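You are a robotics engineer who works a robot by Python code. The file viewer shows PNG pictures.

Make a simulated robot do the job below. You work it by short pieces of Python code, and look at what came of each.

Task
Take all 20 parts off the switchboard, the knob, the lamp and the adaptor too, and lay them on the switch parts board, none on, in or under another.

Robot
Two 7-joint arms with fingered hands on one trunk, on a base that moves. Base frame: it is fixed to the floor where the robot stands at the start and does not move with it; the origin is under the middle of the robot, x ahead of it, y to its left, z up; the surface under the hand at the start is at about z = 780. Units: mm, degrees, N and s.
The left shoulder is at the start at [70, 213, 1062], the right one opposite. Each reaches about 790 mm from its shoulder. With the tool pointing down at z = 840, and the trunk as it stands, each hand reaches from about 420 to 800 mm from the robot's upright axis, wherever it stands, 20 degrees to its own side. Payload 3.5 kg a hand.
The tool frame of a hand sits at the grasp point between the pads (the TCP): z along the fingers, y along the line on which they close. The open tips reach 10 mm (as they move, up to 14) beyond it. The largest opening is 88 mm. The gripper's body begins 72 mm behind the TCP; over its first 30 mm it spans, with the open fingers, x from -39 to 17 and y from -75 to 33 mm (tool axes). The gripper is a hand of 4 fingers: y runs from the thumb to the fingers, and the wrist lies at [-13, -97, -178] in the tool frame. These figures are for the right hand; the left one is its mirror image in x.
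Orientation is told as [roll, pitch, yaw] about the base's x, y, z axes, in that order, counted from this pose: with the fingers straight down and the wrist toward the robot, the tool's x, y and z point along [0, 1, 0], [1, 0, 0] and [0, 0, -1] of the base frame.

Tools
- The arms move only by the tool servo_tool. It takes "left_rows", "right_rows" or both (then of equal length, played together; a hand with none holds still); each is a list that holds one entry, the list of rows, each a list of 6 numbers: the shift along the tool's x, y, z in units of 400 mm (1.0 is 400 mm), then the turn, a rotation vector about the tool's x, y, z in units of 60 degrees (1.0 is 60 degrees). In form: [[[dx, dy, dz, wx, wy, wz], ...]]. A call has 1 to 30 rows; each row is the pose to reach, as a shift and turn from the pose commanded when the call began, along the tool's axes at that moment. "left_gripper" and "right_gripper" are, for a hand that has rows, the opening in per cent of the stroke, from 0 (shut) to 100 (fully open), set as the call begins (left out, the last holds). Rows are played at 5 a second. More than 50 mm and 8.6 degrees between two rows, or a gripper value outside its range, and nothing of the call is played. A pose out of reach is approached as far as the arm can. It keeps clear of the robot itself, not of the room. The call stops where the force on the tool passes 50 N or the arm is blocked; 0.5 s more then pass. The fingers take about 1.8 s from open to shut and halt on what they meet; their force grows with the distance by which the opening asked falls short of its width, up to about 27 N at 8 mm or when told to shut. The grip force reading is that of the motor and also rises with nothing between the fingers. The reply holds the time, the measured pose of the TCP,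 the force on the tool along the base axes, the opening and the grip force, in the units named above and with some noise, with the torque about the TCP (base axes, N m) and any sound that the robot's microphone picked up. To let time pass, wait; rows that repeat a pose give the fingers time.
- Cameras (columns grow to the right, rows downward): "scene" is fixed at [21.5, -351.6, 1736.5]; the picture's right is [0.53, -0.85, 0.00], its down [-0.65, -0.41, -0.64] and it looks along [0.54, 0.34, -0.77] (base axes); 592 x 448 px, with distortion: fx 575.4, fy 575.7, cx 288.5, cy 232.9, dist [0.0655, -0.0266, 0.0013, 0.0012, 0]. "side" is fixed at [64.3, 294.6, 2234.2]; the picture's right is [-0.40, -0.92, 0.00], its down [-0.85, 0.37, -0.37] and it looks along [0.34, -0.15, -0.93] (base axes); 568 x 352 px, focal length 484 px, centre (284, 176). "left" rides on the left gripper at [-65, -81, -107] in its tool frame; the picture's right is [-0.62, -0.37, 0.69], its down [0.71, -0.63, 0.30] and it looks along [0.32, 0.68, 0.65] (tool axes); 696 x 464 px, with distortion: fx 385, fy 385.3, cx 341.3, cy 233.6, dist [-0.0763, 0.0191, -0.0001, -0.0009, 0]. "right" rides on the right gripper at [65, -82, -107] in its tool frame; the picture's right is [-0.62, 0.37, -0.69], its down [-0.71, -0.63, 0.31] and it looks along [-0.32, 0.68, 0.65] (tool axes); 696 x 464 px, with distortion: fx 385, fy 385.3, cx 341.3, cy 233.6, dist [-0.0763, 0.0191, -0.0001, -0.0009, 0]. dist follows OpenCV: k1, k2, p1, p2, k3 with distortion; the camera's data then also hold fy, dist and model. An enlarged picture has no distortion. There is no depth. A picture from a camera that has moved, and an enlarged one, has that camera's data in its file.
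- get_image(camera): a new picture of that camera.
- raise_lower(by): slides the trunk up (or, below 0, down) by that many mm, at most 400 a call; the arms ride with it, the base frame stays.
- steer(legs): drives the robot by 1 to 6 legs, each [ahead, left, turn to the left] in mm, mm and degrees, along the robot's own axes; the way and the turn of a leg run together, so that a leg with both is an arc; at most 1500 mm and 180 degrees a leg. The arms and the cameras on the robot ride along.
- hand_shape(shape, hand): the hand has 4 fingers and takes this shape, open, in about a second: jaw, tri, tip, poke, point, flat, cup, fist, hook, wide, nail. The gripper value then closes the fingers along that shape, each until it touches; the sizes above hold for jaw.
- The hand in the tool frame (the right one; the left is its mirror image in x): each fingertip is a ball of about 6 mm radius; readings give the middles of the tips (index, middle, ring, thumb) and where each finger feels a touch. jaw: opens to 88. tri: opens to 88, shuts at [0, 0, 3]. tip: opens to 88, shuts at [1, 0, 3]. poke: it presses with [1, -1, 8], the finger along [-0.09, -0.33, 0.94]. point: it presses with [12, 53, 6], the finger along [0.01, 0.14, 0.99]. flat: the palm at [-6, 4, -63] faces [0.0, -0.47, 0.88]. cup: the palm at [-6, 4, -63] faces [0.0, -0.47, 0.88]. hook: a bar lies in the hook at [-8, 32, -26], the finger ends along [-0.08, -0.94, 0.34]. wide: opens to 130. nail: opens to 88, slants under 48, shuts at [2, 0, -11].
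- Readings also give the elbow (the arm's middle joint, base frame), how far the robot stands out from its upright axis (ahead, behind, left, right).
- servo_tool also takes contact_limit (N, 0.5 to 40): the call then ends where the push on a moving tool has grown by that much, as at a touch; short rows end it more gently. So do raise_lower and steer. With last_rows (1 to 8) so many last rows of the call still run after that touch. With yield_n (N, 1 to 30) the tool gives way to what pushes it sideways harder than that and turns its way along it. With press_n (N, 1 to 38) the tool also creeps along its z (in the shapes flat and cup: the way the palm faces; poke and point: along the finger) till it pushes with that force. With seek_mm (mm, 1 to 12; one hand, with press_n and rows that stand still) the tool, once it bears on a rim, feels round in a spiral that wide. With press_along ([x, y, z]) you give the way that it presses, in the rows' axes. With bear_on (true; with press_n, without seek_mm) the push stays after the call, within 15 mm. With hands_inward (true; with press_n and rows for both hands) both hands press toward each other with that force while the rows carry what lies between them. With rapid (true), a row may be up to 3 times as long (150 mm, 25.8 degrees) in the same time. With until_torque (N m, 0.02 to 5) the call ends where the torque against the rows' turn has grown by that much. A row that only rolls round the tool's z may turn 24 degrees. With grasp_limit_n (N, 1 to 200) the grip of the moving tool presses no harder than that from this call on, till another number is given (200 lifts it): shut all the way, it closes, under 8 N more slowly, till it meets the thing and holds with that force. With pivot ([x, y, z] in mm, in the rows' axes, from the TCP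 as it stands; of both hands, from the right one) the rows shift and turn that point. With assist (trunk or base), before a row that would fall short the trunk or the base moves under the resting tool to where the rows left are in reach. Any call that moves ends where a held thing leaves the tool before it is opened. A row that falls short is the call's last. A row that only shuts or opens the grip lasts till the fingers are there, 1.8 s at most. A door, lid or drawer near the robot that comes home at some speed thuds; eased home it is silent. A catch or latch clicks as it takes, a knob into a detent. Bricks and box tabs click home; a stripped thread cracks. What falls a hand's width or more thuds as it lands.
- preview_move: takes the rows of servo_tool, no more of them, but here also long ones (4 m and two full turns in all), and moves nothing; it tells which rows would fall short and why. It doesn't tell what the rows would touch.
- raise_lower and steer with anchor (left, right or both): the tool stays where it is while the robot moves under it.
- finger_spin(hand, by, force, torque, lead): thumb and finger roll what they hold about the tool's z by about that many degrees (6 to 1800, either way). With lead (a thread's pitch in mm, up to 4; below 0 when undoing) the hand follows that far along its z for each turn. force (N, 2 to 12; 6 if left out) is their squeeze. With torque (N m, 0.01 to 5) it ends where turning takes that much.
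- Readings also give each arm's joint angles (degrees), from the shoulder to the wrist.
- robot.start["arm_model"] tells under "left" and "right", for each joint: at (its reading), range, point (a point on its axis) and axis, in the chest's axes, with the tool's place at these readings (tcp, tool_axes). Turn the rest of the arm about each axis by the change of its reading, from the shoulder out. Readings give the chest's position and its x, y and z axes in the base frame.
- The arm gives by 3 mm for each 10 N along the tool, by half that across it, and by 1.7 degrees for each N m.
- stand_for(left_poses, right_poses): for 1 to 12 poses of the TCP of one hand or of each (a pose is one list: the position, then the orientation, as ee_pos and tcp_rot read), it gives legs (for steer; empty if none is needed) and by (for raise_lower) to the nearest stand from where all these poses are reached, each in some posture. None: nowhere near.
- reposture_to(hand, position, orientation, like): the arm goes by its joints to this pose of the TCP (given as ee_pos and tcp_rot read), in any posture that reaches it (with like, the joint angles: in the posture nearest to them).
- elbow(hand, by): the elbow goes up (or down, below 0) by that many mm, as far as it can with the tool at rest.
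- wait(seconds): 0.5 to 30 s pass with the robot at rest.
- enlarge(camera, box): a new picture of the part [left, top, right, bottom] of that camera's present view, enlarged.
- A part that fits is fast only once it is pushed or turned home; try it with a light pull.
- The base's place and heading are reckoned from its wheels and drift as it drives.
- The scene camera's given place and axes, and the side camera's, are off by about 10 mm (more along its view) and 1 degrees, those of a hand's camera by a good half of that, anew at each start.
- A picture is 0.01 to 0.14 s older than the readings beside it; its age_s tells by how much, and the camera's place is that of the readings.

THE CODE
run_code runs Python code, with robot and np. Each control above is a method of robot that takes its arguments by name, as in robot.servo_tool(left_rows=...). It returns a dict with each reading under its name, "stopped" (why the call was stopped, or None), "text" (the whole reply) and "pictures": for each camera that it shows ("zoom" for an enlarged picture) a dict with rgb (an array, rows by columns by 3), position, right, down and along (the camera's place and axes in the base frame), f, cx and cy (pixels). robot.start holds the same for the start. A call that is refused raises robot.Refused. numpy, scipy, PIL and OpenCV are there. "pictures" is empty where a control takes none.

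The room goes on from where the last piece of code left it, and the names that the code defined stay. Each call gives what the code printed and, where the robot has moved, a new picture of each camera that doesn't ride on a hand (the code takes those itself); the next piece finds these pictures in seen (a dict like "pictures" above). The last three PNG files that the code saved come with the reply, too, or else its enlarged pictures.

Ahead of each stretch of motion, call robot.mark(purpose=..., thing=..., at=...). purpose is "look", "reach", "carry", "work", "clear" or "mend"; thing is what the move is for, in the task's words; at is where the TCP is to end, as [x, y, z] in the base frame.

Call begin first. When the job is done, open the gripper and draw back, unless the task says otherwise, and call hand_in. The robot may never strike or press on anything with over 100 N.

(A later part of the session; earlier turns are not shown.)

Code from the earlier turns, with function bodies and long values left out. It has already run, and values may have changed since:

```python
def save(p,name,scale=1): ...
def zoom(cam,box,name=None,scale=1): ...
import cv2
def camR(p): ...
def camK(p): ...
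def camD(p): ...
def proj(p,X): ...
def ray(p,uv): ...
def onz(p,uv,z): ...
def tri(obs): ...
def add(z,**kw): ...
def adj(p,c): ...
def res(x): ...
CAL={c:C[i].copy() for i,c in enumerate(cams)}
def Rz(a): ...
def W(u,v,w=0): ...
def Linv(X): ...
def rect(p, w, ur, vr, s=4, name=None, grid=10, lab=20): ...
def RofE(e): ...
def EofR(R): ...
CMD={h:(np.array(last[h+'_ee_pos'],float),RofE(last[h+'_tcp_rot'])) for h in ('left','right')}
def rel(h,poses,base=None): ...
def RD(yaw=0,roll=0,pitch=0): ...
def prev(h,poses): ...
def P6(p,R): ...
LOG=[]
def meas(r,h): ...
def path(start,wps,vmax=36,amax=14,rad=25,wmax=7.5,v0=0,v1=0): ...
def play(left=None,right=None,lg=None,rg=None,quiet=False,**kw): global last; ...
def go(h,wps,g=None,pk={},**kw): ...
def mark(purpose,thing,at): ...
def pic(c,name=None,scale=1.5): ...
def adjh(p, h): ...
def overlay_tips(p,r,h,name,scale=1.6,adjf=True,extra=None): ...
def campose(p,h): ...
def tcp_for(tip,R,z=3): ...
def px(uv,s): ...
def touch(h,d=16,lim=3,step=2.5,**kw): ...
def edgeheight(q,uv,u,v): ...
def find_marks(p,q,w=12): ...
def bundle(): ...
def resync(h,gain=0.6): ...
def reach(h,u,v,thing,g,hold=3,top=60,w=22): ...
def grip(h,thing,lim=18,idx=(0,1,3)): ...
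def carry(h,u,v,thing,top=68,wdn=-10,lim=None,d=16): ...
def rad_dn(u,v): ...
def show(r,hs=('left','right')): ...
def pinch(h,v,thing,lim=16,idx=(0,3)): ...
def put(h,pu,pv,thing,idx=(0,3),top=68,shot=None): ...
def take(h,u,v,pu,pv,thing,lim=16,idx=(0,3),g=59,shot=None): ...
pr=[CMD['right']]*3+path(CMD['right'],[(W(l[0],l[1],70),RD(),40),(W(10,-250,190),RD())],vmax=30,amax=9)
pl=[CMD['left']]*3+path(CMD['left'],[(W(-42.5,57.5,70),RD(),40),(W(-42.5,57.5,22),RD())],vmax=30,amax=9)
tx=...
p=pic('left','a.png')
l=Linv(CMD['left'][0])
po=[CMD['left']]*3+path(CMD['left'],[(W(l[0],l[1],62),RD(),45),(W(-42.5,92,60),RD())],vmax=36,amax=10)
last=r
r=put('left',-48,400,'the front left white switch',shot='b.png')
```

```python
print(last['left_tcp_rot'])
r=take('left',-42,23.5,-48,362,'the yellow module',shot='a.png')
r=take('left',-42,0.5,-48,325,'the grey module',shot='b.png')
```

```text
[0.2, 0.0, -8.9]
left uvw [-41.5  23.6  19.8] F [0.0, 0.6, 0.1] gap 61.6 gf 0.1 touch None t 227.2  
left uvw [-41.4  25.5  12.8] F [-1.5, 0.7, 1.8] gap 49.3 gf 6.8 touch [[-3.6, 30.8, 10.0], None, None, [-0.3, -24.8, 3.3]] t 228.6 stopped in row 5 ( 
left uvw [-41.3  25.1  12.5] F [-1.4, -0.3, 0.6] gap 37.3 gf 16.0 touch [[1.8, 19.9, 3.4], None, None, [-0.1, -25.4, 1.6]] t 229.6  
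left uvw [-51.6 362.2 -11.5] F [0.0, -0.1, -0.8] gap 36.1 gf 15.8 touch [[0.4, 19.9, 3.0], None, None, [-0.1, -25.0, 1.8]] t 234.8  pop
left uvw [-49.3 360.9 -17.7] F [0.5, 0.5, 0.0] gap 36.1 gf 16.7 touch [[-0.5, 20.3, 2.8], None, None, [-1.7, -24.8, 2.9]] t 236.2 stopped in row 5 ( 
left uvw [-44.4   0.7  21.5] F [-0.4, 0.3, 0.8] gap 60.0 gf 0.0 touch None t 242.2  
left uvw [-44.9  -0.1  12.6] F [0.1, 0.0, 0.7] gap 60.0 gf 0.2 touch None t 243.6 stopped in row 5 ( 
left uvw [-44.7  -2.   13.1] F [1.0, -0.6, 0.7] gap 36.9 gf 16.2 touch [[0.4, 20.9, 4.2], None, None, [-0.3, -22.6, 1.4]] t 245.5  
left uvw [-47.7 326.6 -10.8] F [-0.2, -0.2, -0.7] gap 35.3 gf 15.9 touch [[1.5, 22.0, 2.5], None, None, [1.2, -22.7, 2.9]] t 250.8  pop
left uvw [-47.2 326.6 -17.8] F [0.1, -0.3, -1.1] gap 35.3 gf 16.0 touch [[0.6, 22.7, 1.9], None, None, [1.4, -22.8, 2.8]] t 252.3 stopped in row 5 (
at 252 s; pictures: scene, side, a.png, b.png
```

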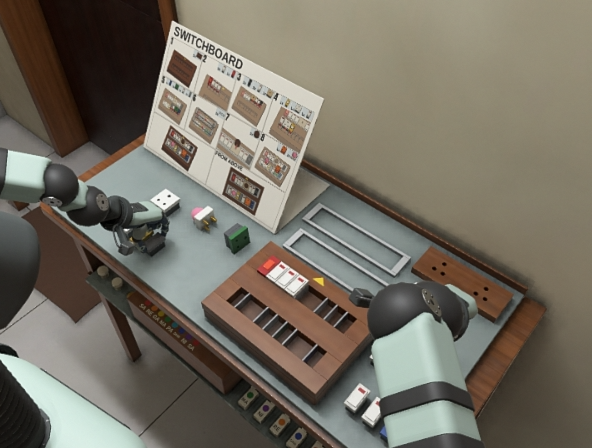

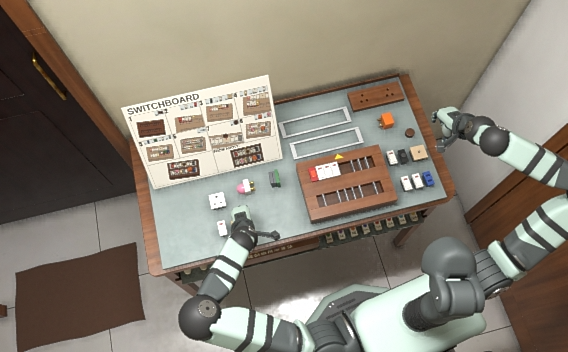

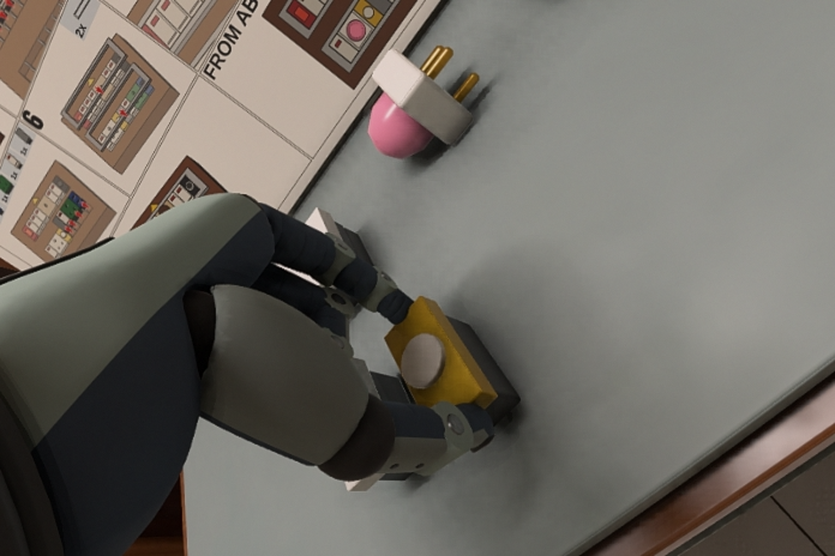

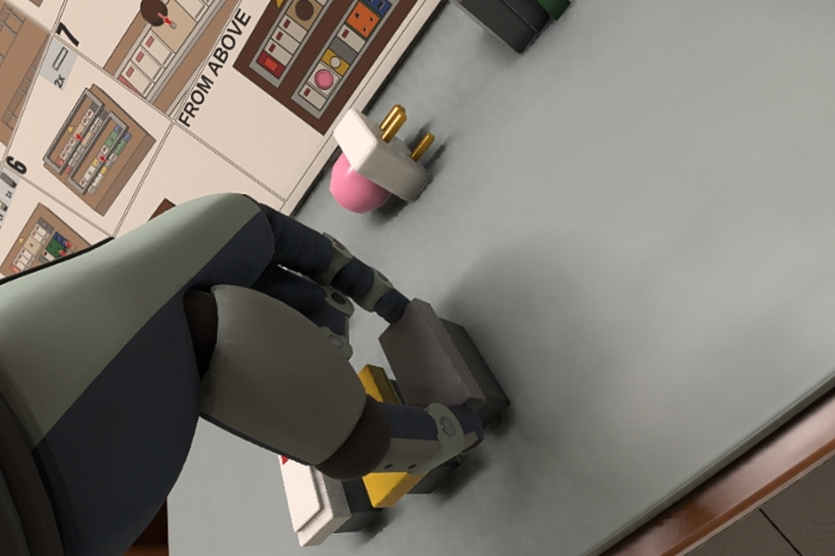

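```python
print([ (e['time'],e['left_finger_gap'],e['left_fingertips'][0],e['left_fingertips'][3]) for e in LOG[-10:-7]])
r=take('left',43.5,92,-48,288,'the red module',shot='a.png')
r=take('left',43.5,69.5,-48,251,'the back row white switch, first from left',shot='b.png')
```

```text
[(227.2, 61.6, [0.0, 36.3, 3.4], [0.6, -35.4, 3.7]), (228.6, 49.3, [0.0, 27.9, 3.6], [0.1, -29.8, 3.1]), (229.6, 37.3, [1.8, 23.1, 3.4], [-0.7, -28.9, 2.1])]
left uvw [43.  91.1 25.8] F [-0.5, 0.4, 0.2] gap 60.1 gf 0.0 touch None t 257.5  
left uvw [43.8 92.2 11.7] F [-0.4, 0.4, 0.6] gap 60.0 gf 0.0 touch None t 259.2 stopped in row 5 ( 
left uvw [43.9 92.2 12. ] F [0.3, -0.2, 0.4] gap 44.0 gf 0.1 touch [[-0.4, 21.5, 2.3], None, None, [-2.5, -33.2, 8.1]] t 260.1  
left uvw [44.  92.4 12.2] F [0.2, 0.4, 0.9] gap 36.8 gf 16.4 touch [[-0.3, 20.8, 4.4], None, None, [-0.9, -23.8, 3.4]] t 261.0  
left uvw [-49.2 286.8  -9.1] F [-0.1, 0.4, 0.0] gap 35.4 gf 16.0 touch [[-0.7, 21.4, 3.8], None, None, [-1.3, -24.3, 2.9]] t 265.4  pop
left uvw [-48.6 286.  -18. ] F [0.9, 0.4, 0.6] gap 35.3 gf 15.6 touch [[-0.3, 20.5, 3.9], None, None, [-1.3, -23.0, 3.1]] t 266.9 stopped in row 5 ( 
left uvw [44.6 70.7 23.4] F [-0.3, 0.0, -0.1] gap 63.6 gf 0.0 touch None t 272.1  
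left uvw [43.6 70.2 12.9] F [-1.7, 0.1, 1.8] gap 42.3 gf 15.3 touch [[0.1, 20.7, 4.0], None, None, [0.7, -25.0, 4.4]] t 273.7 stopped in row 5 ( 
left uvw [43.6 70.3 12.9] F [-3.6, 1.6, 1.7] gap 37.6 gf 16.2 touch [[-2.4, 22.1, 4.2], None, None, [0.2, -24.1, 3.5]] t 274.4  
left uvw [-48.1 252.2 -10.2] F [-0.9, 0.4, 0.2] gap 36.0 gf 15.8 touch [[-0.3, 21.3, 3.1], None, None, [0.6, -23.3, 3.3]] t 278.9  pop
left uvw [-48.  251.3 -18.2] F [-0.5, 0.0, -0.3] gap 36.2 gf 16.2 touch [[-0.1, 21.5, 2.9], None, None, [0.7, -23.5, 2.4]] t 280.4 stopped in row 5 (
at 280 s; pictures: scene, side, a.png, b.png
```

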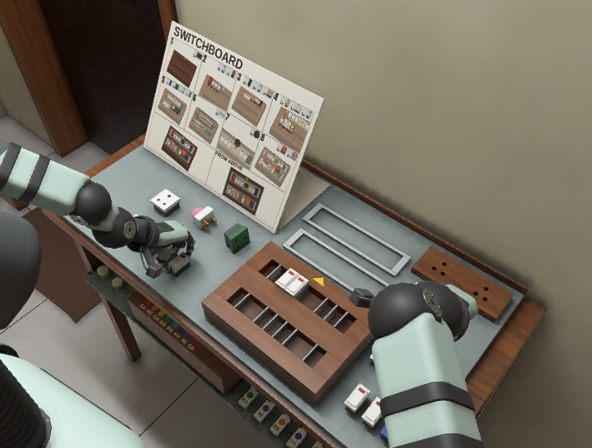

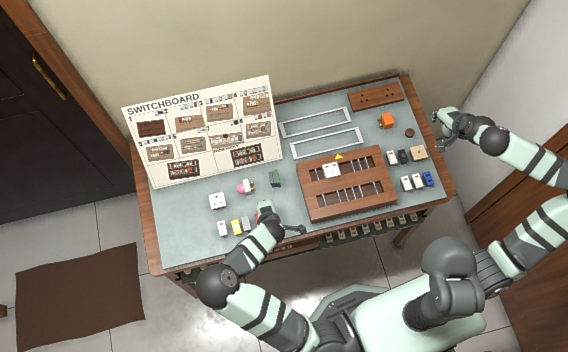

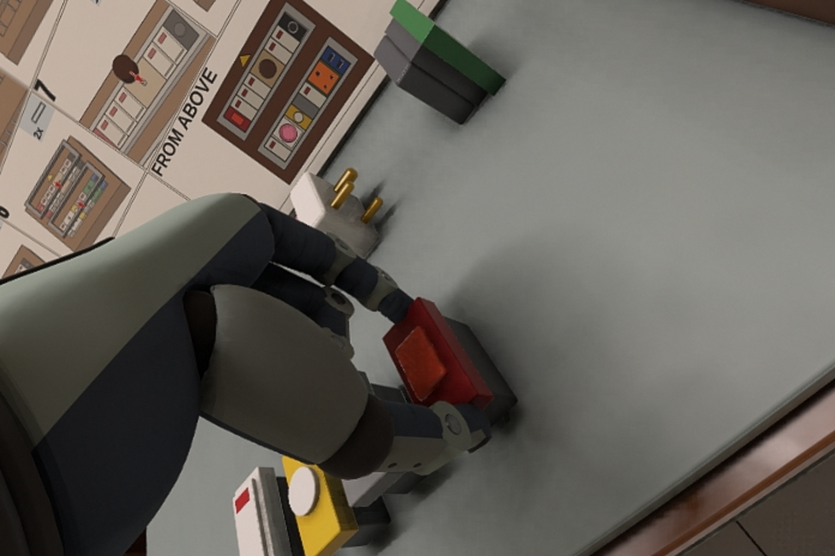

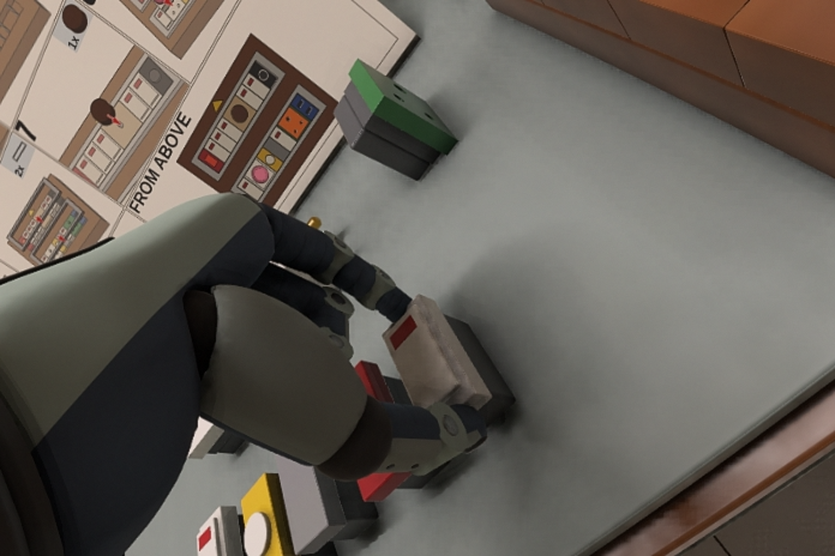

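```python
r=take('left',43.5,46.5,-48,214,'the back row white switch, second from left',shot='a.png')
r=take('left',43.5,23,-48,177,'the last white switch',shot='b.png')
```

```text
left uvw [43.7 46.9 20.7] F [0.8, -0.5, 0.4] gap 61.0 gf 0.1 touch None t 285.5  
left uvw [42.5 46.5 13.7] F [0.4, 0.2, -0.6] gap 61.0 gf 0.0 touch None t 287.0 stopped in row 5 ( 
left uvw [42.4 46.8 14. ] F [-0.1, 1.1, 0.6] gap 36.6 gf 16.1 touch [[-1.5, 22.2, 4.0], None, None, [-0.2, -23.7, 1.9]] t 289.0  
left uvw [-49.1 216.3 -12.1] F [0.3, 0.2, 0.1] gap 35.9 gf 15.9 touch [[0.1, 21.1, 2.8], None, None, [-0.6, -24.3, 2.3]] t 292.6  pop
left uvw [-47.6 215.4 -17.3] F [-0.6, -0.9, 0.2] gap 36.0 gf 15.9 touch [[-0.3, 21.3, 3.2], None, None, [-0.8, -24.1, 2.6]] t 294.1 stopped in row 5 ( 
left uvw [43.9 21.2 22. ] F [-0.2, -0.4, 0.7] gap 59.5 gf 0.0 touch None t 298.5  
left uvw [46.  21.4 12.3] F [0.1, -0.2, 0.0] gap 59.4 gf 0.0 touch None t 300.1 stopped in row 5 ( 
left uvw [45.1 21.4 12.3] F [2.2, 0.3, 1.8] gap 38.0 gf 16.4 touch [[-0.9, 19.7, 4.3], None, None, [-0.2, -26.0, 3.2]] t 302.0  
left uvw [-49.1 178.7 -11.7] F [-0.3, -0.1, -0.6] gap 35.8 gf 15.4 touch [[-1.6, 18.7, 3.9], None, None, [-1.3, -26.9, 3.4]] t 305.8  pop
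left uvw [-49.9 178.4 -17.4] F [-0.1, -0.1, -0.8] gap 35.8 gf 16.2 touch [[-1.9, 18.7, 4.4], None, None, [-1.1, -25.5, 3.0]] t 307.2 stopped in row 5 (
at 307 s; pictures: scene, side, a.png, b.png
```

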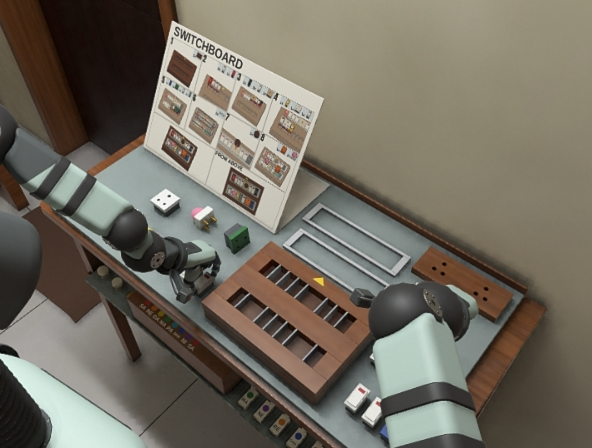

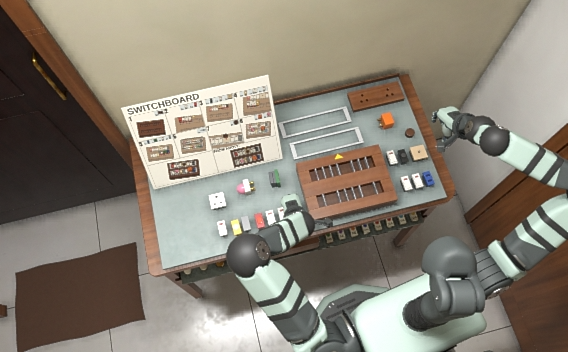

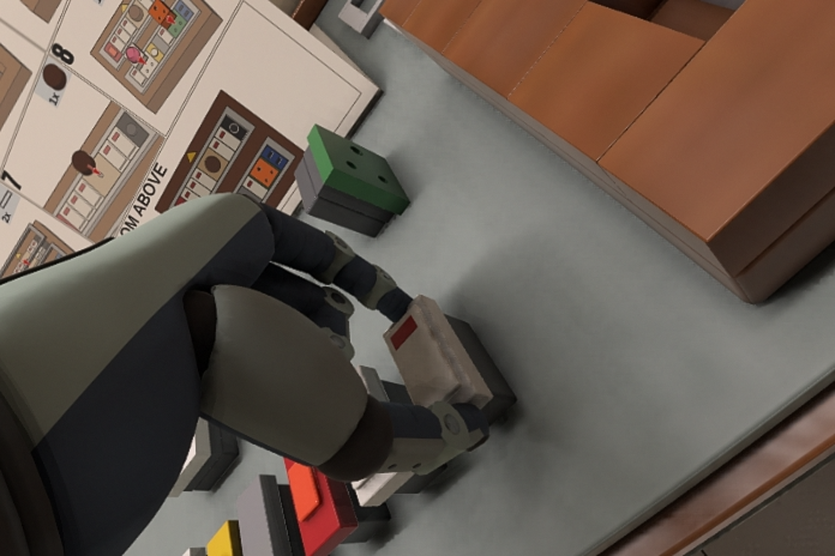

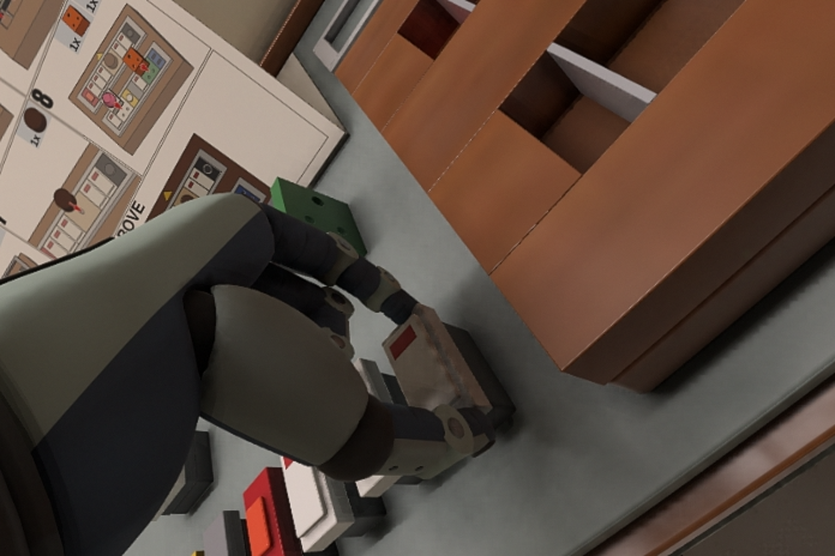

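```python
l=Linv(CMD['left'][0])
mark('clear','the last white switch',W(-20,320,200))
pl=[CMD['left']]*3+path(CMD['left'],[(W(l[0],l[1],75),RD(),45),(W(-20,320,200),RD())],vmax=30,amax=9)
tx=prev('left',pl); assert tx.startswith('every'),tx
r=play(left=pl,lg=88)
zoom('side',[190,80,460,250],'a.png',2)
zoom('scene',[100,175,300,330],'b.png',1.8)
rect(adj(zoom('side',[140,70,460,275]),CAL['side']),-25,(-140,360),(-320,620),1.3,'c.png',grid=50,lab=100);
```

```text
left uvw [-21.2 319.9 199.5] F [-0.1, -0.1, 0.1] gap 80.5 gf 0.0 touch None t 316.3
at 318 s; pictures: scene, side, a.png, b.png, c.png
```

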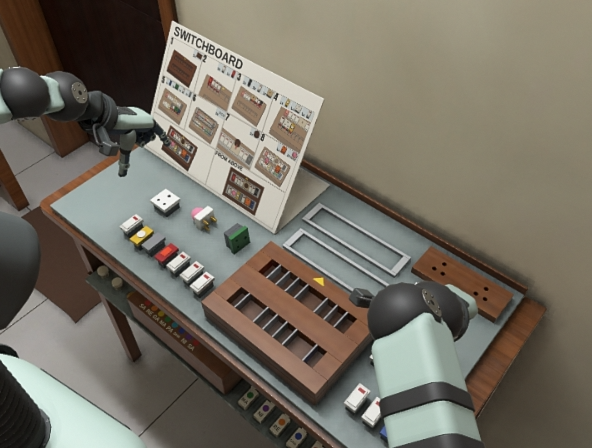

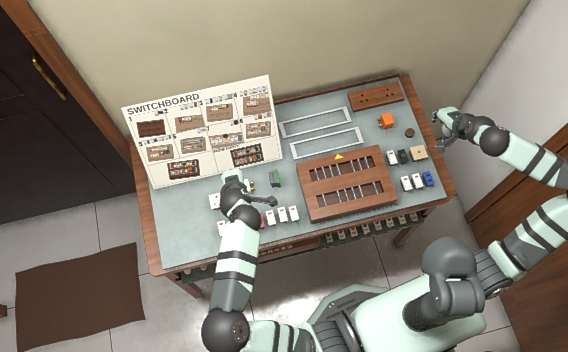

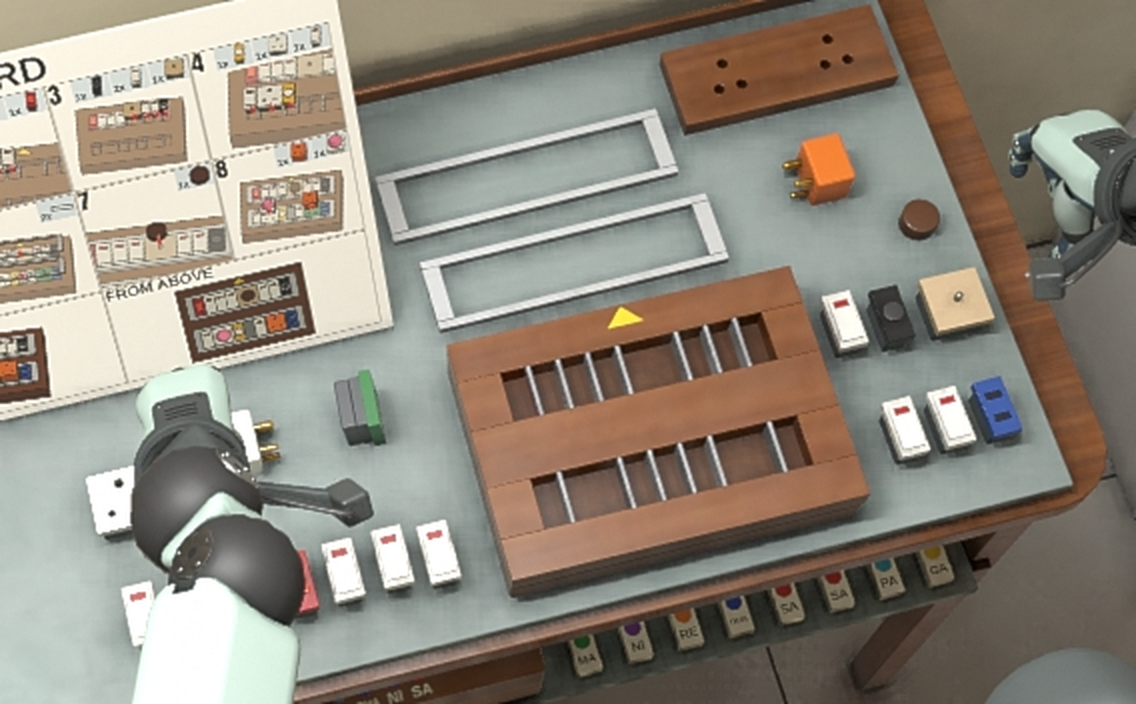

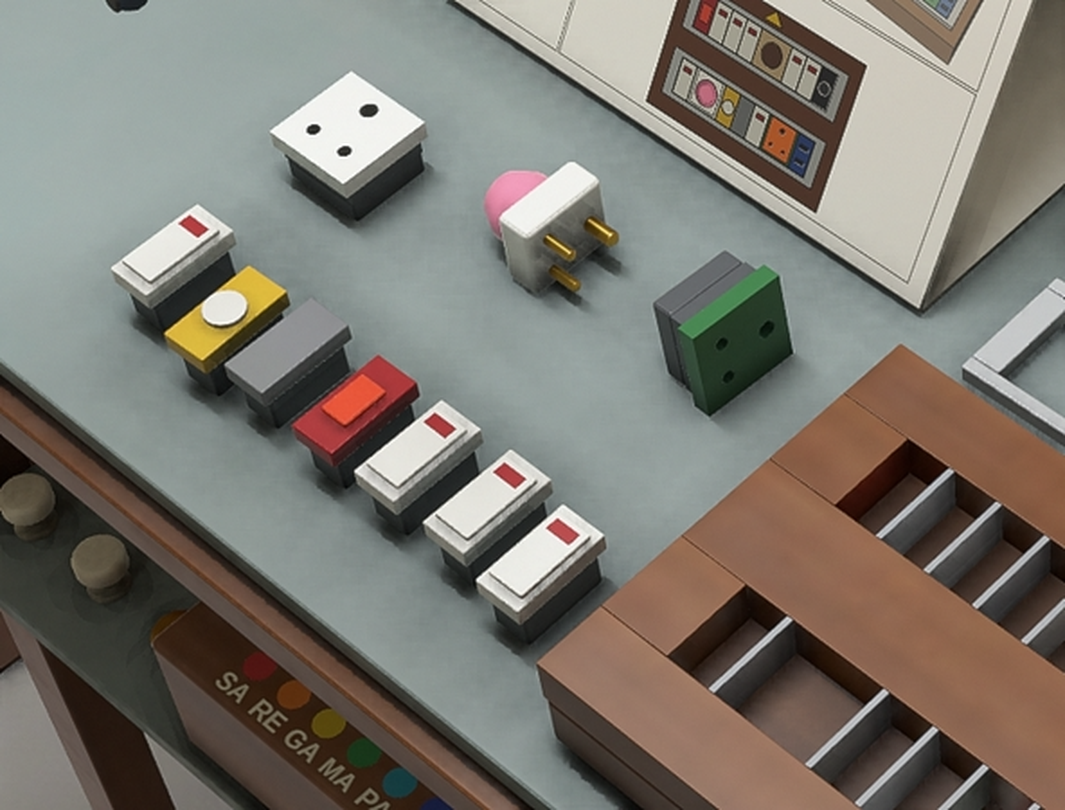

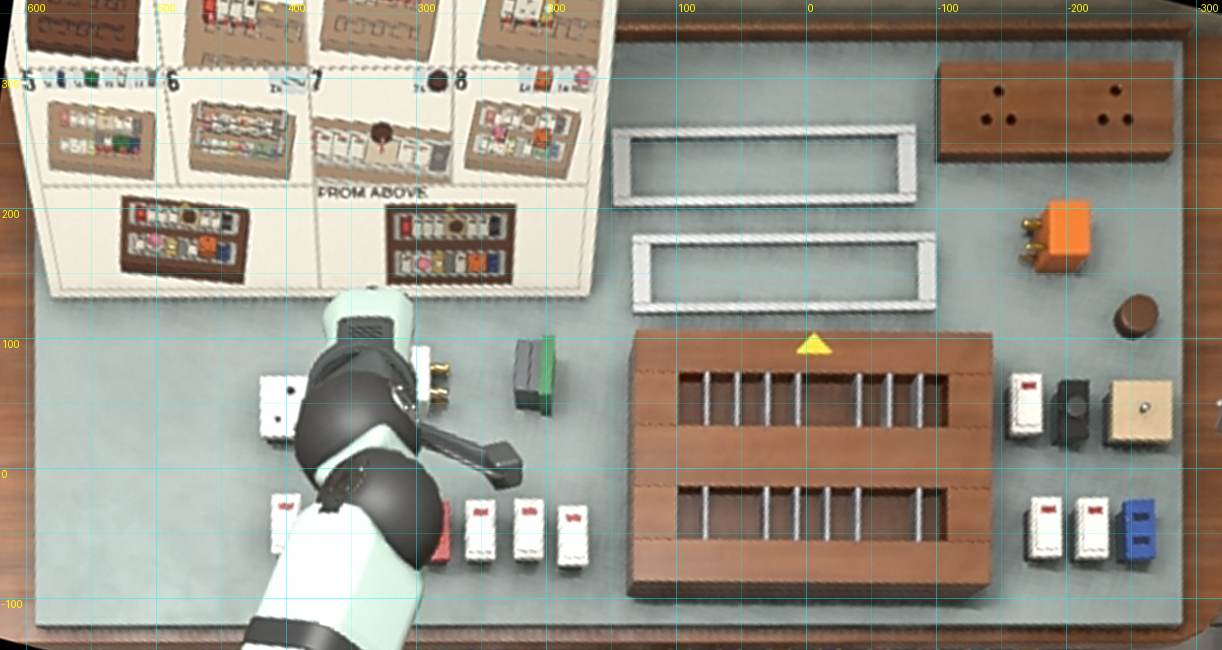

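```python
import time
a=zoom('scene',[110,180,270,310]); time.sleep(1.5); b=zoom('scene',[110,180,270,310],'a.png',1.6)
d=np.abs(cv2.GaussianBlur(a['rgb'].astype(np.float32),(0,0),2)-cv2.GaussianBlur(b['rgb'].astype(np.float32),(0,0),2)); print(d.max())
print(last['text'][:900])
zoom('side',[370,105,445,200],'b.png',1.8);
```

```text
1.3031769
time: 316.3
left_ee_pos: [515.4, 247.8, 1044.9]
left_tcp_rot: [-0.2, -0.2, -9.0]
left_force: [-0.1, -0.1, 0.1]
left_wrist_torque: [0.0, 0.0, 0.02]
left_finger_gap: 80.5
left_finger_force: 0.0
left_shape: tip
left_fingertips: [[-1.9, 49.3, 2.1], [7.1, -3.5, -39.9], [21.3, -6.2, -46.2], [-0.5, -50.0, 1.6]]
left_joint angles: [161.9, 38.7, 31.9, 106.7, 45.0, -19.1, -35.6]
left_elbow: [169.4, 385.7, 1281.3]
right_ee_pos: [461.2, -318.4, 1034.5]
right_tcp_rot: [0.1, 0.3, -8.7]
right_force: [0.0, 1.0, 0.6]
right_wrist_torque: [-0.02, 0.05, -0.01]
right_finger_gap: 59.2
right_finger_force: 0.0
right_shape: tip
right_fingertips: [[0.1, 34.9, 2.2], [-7.6, -2.9, -39.8], [-21.4, -6.3, -47.2], [-0.8, -35.8, 3.5]]
right_joint angles: [167.8, 52.8, 37.0, 116.4, 67.8, -10.4, -28.3]
right_elbow: [132.6, -438.3, 1245.7]
left joints allow a turn about the tool's z of: [140.0, -110.0]
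trunk travel left (do
at 322 s; pictures: a.png, b.png
```

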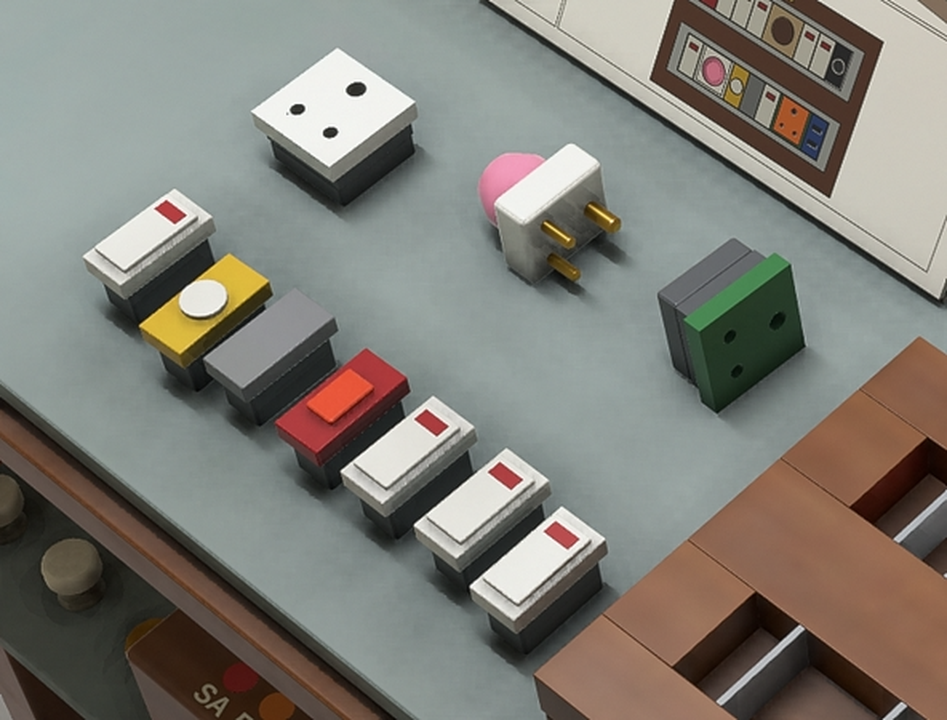

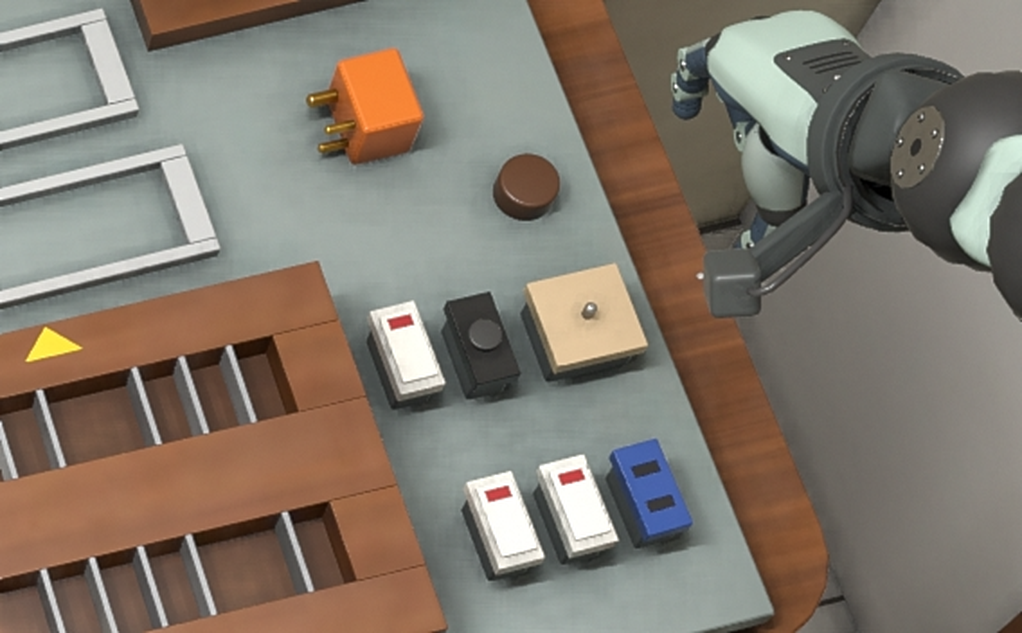

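```python
A={c:pic(c) for c in ('scene','side','left','right')}
za=zoom('side',[270,80,450,230])
r=robot.wait(seconds=2); last=r; show(r)
B={c:pic(c) for c in ('scene','side','left','right')}
zb=zoom('side',[270,80,450,230])
for c,a,b in [(c,A[c],B[c]) for c in A]+[('zoom',za,zb)]:
    d=np.abs(cv2.GaussianBlur(a['rgb'].astype(np.float32),(0,0),1.5)-cv2.GaussianBlur(b['rgb'].astype(np.float32),(0,0),1.5)).max(2); print(c,d.max(),np.unravel_index(d.argmax(),d.shape))
print(r['left_joint angles'],r['left_fingertips'])
```

```text
left uvw [-21.1 319.8 199.3] F [-1.1, 0.1, -0.1] gap 80.5 gf 0.0 touch None t 326.6  
right uvw [  11.  -247.9  189.2] F [-0.8, -0.7, 0.6] gap 59.2 gf 0.0 touch None t 326.6  
scene 5.300297 (np.int64(117), np.int64(25))
side 6.509262 (np.int64(180), np.int64(230))
left 11.990494 (np.int64(75), np.int64(545))
right 13.222092 (np.int64(393), np.int64(25))
zoom 7.8381424 (np.int64(146), np.int64(499))
[161.8, 38.7, 31.9, 106.7, 45.0, -19.1, -35.6] [[-1.9, 49.3, 2.1], [7.1, -3.5, -39.9], [21.3, -6.2, -46.2], [-0.5, -50.0, 1.6]]
at 327 s; pictures: scene, side, 389_zoom.png, 395_zoom.png
```

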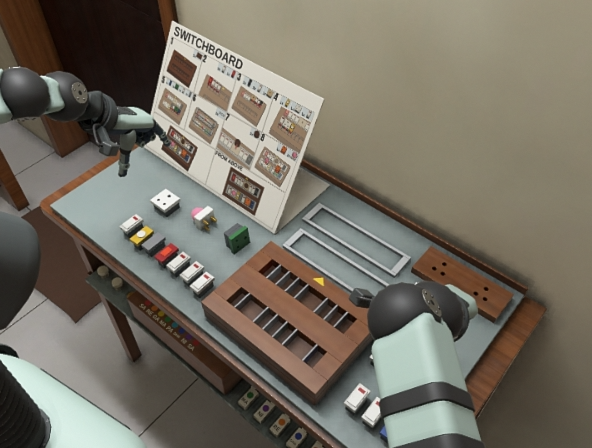

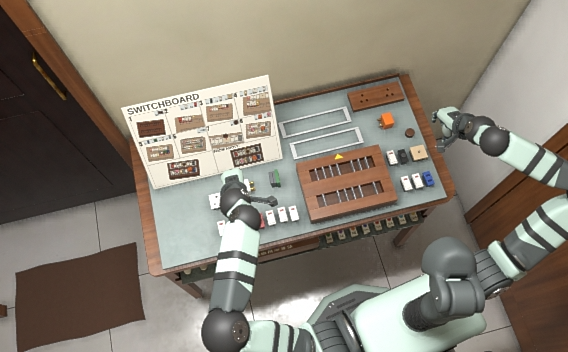

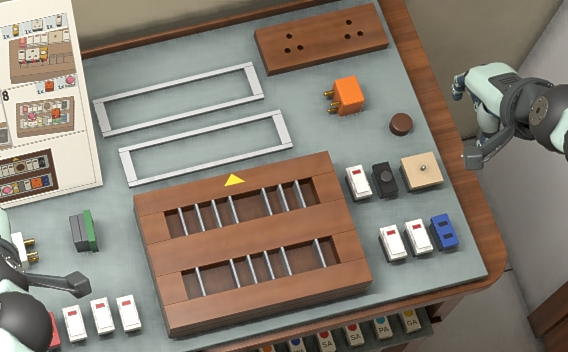

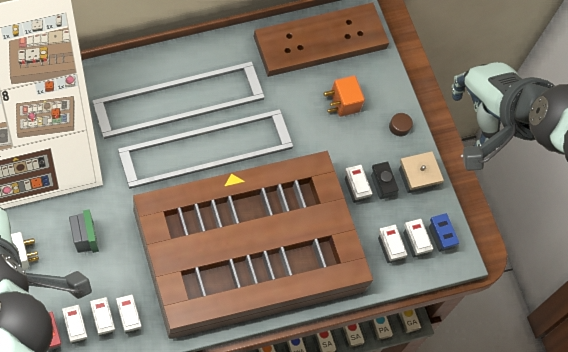

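Request:
hand_in()

```text
Handed in.
```

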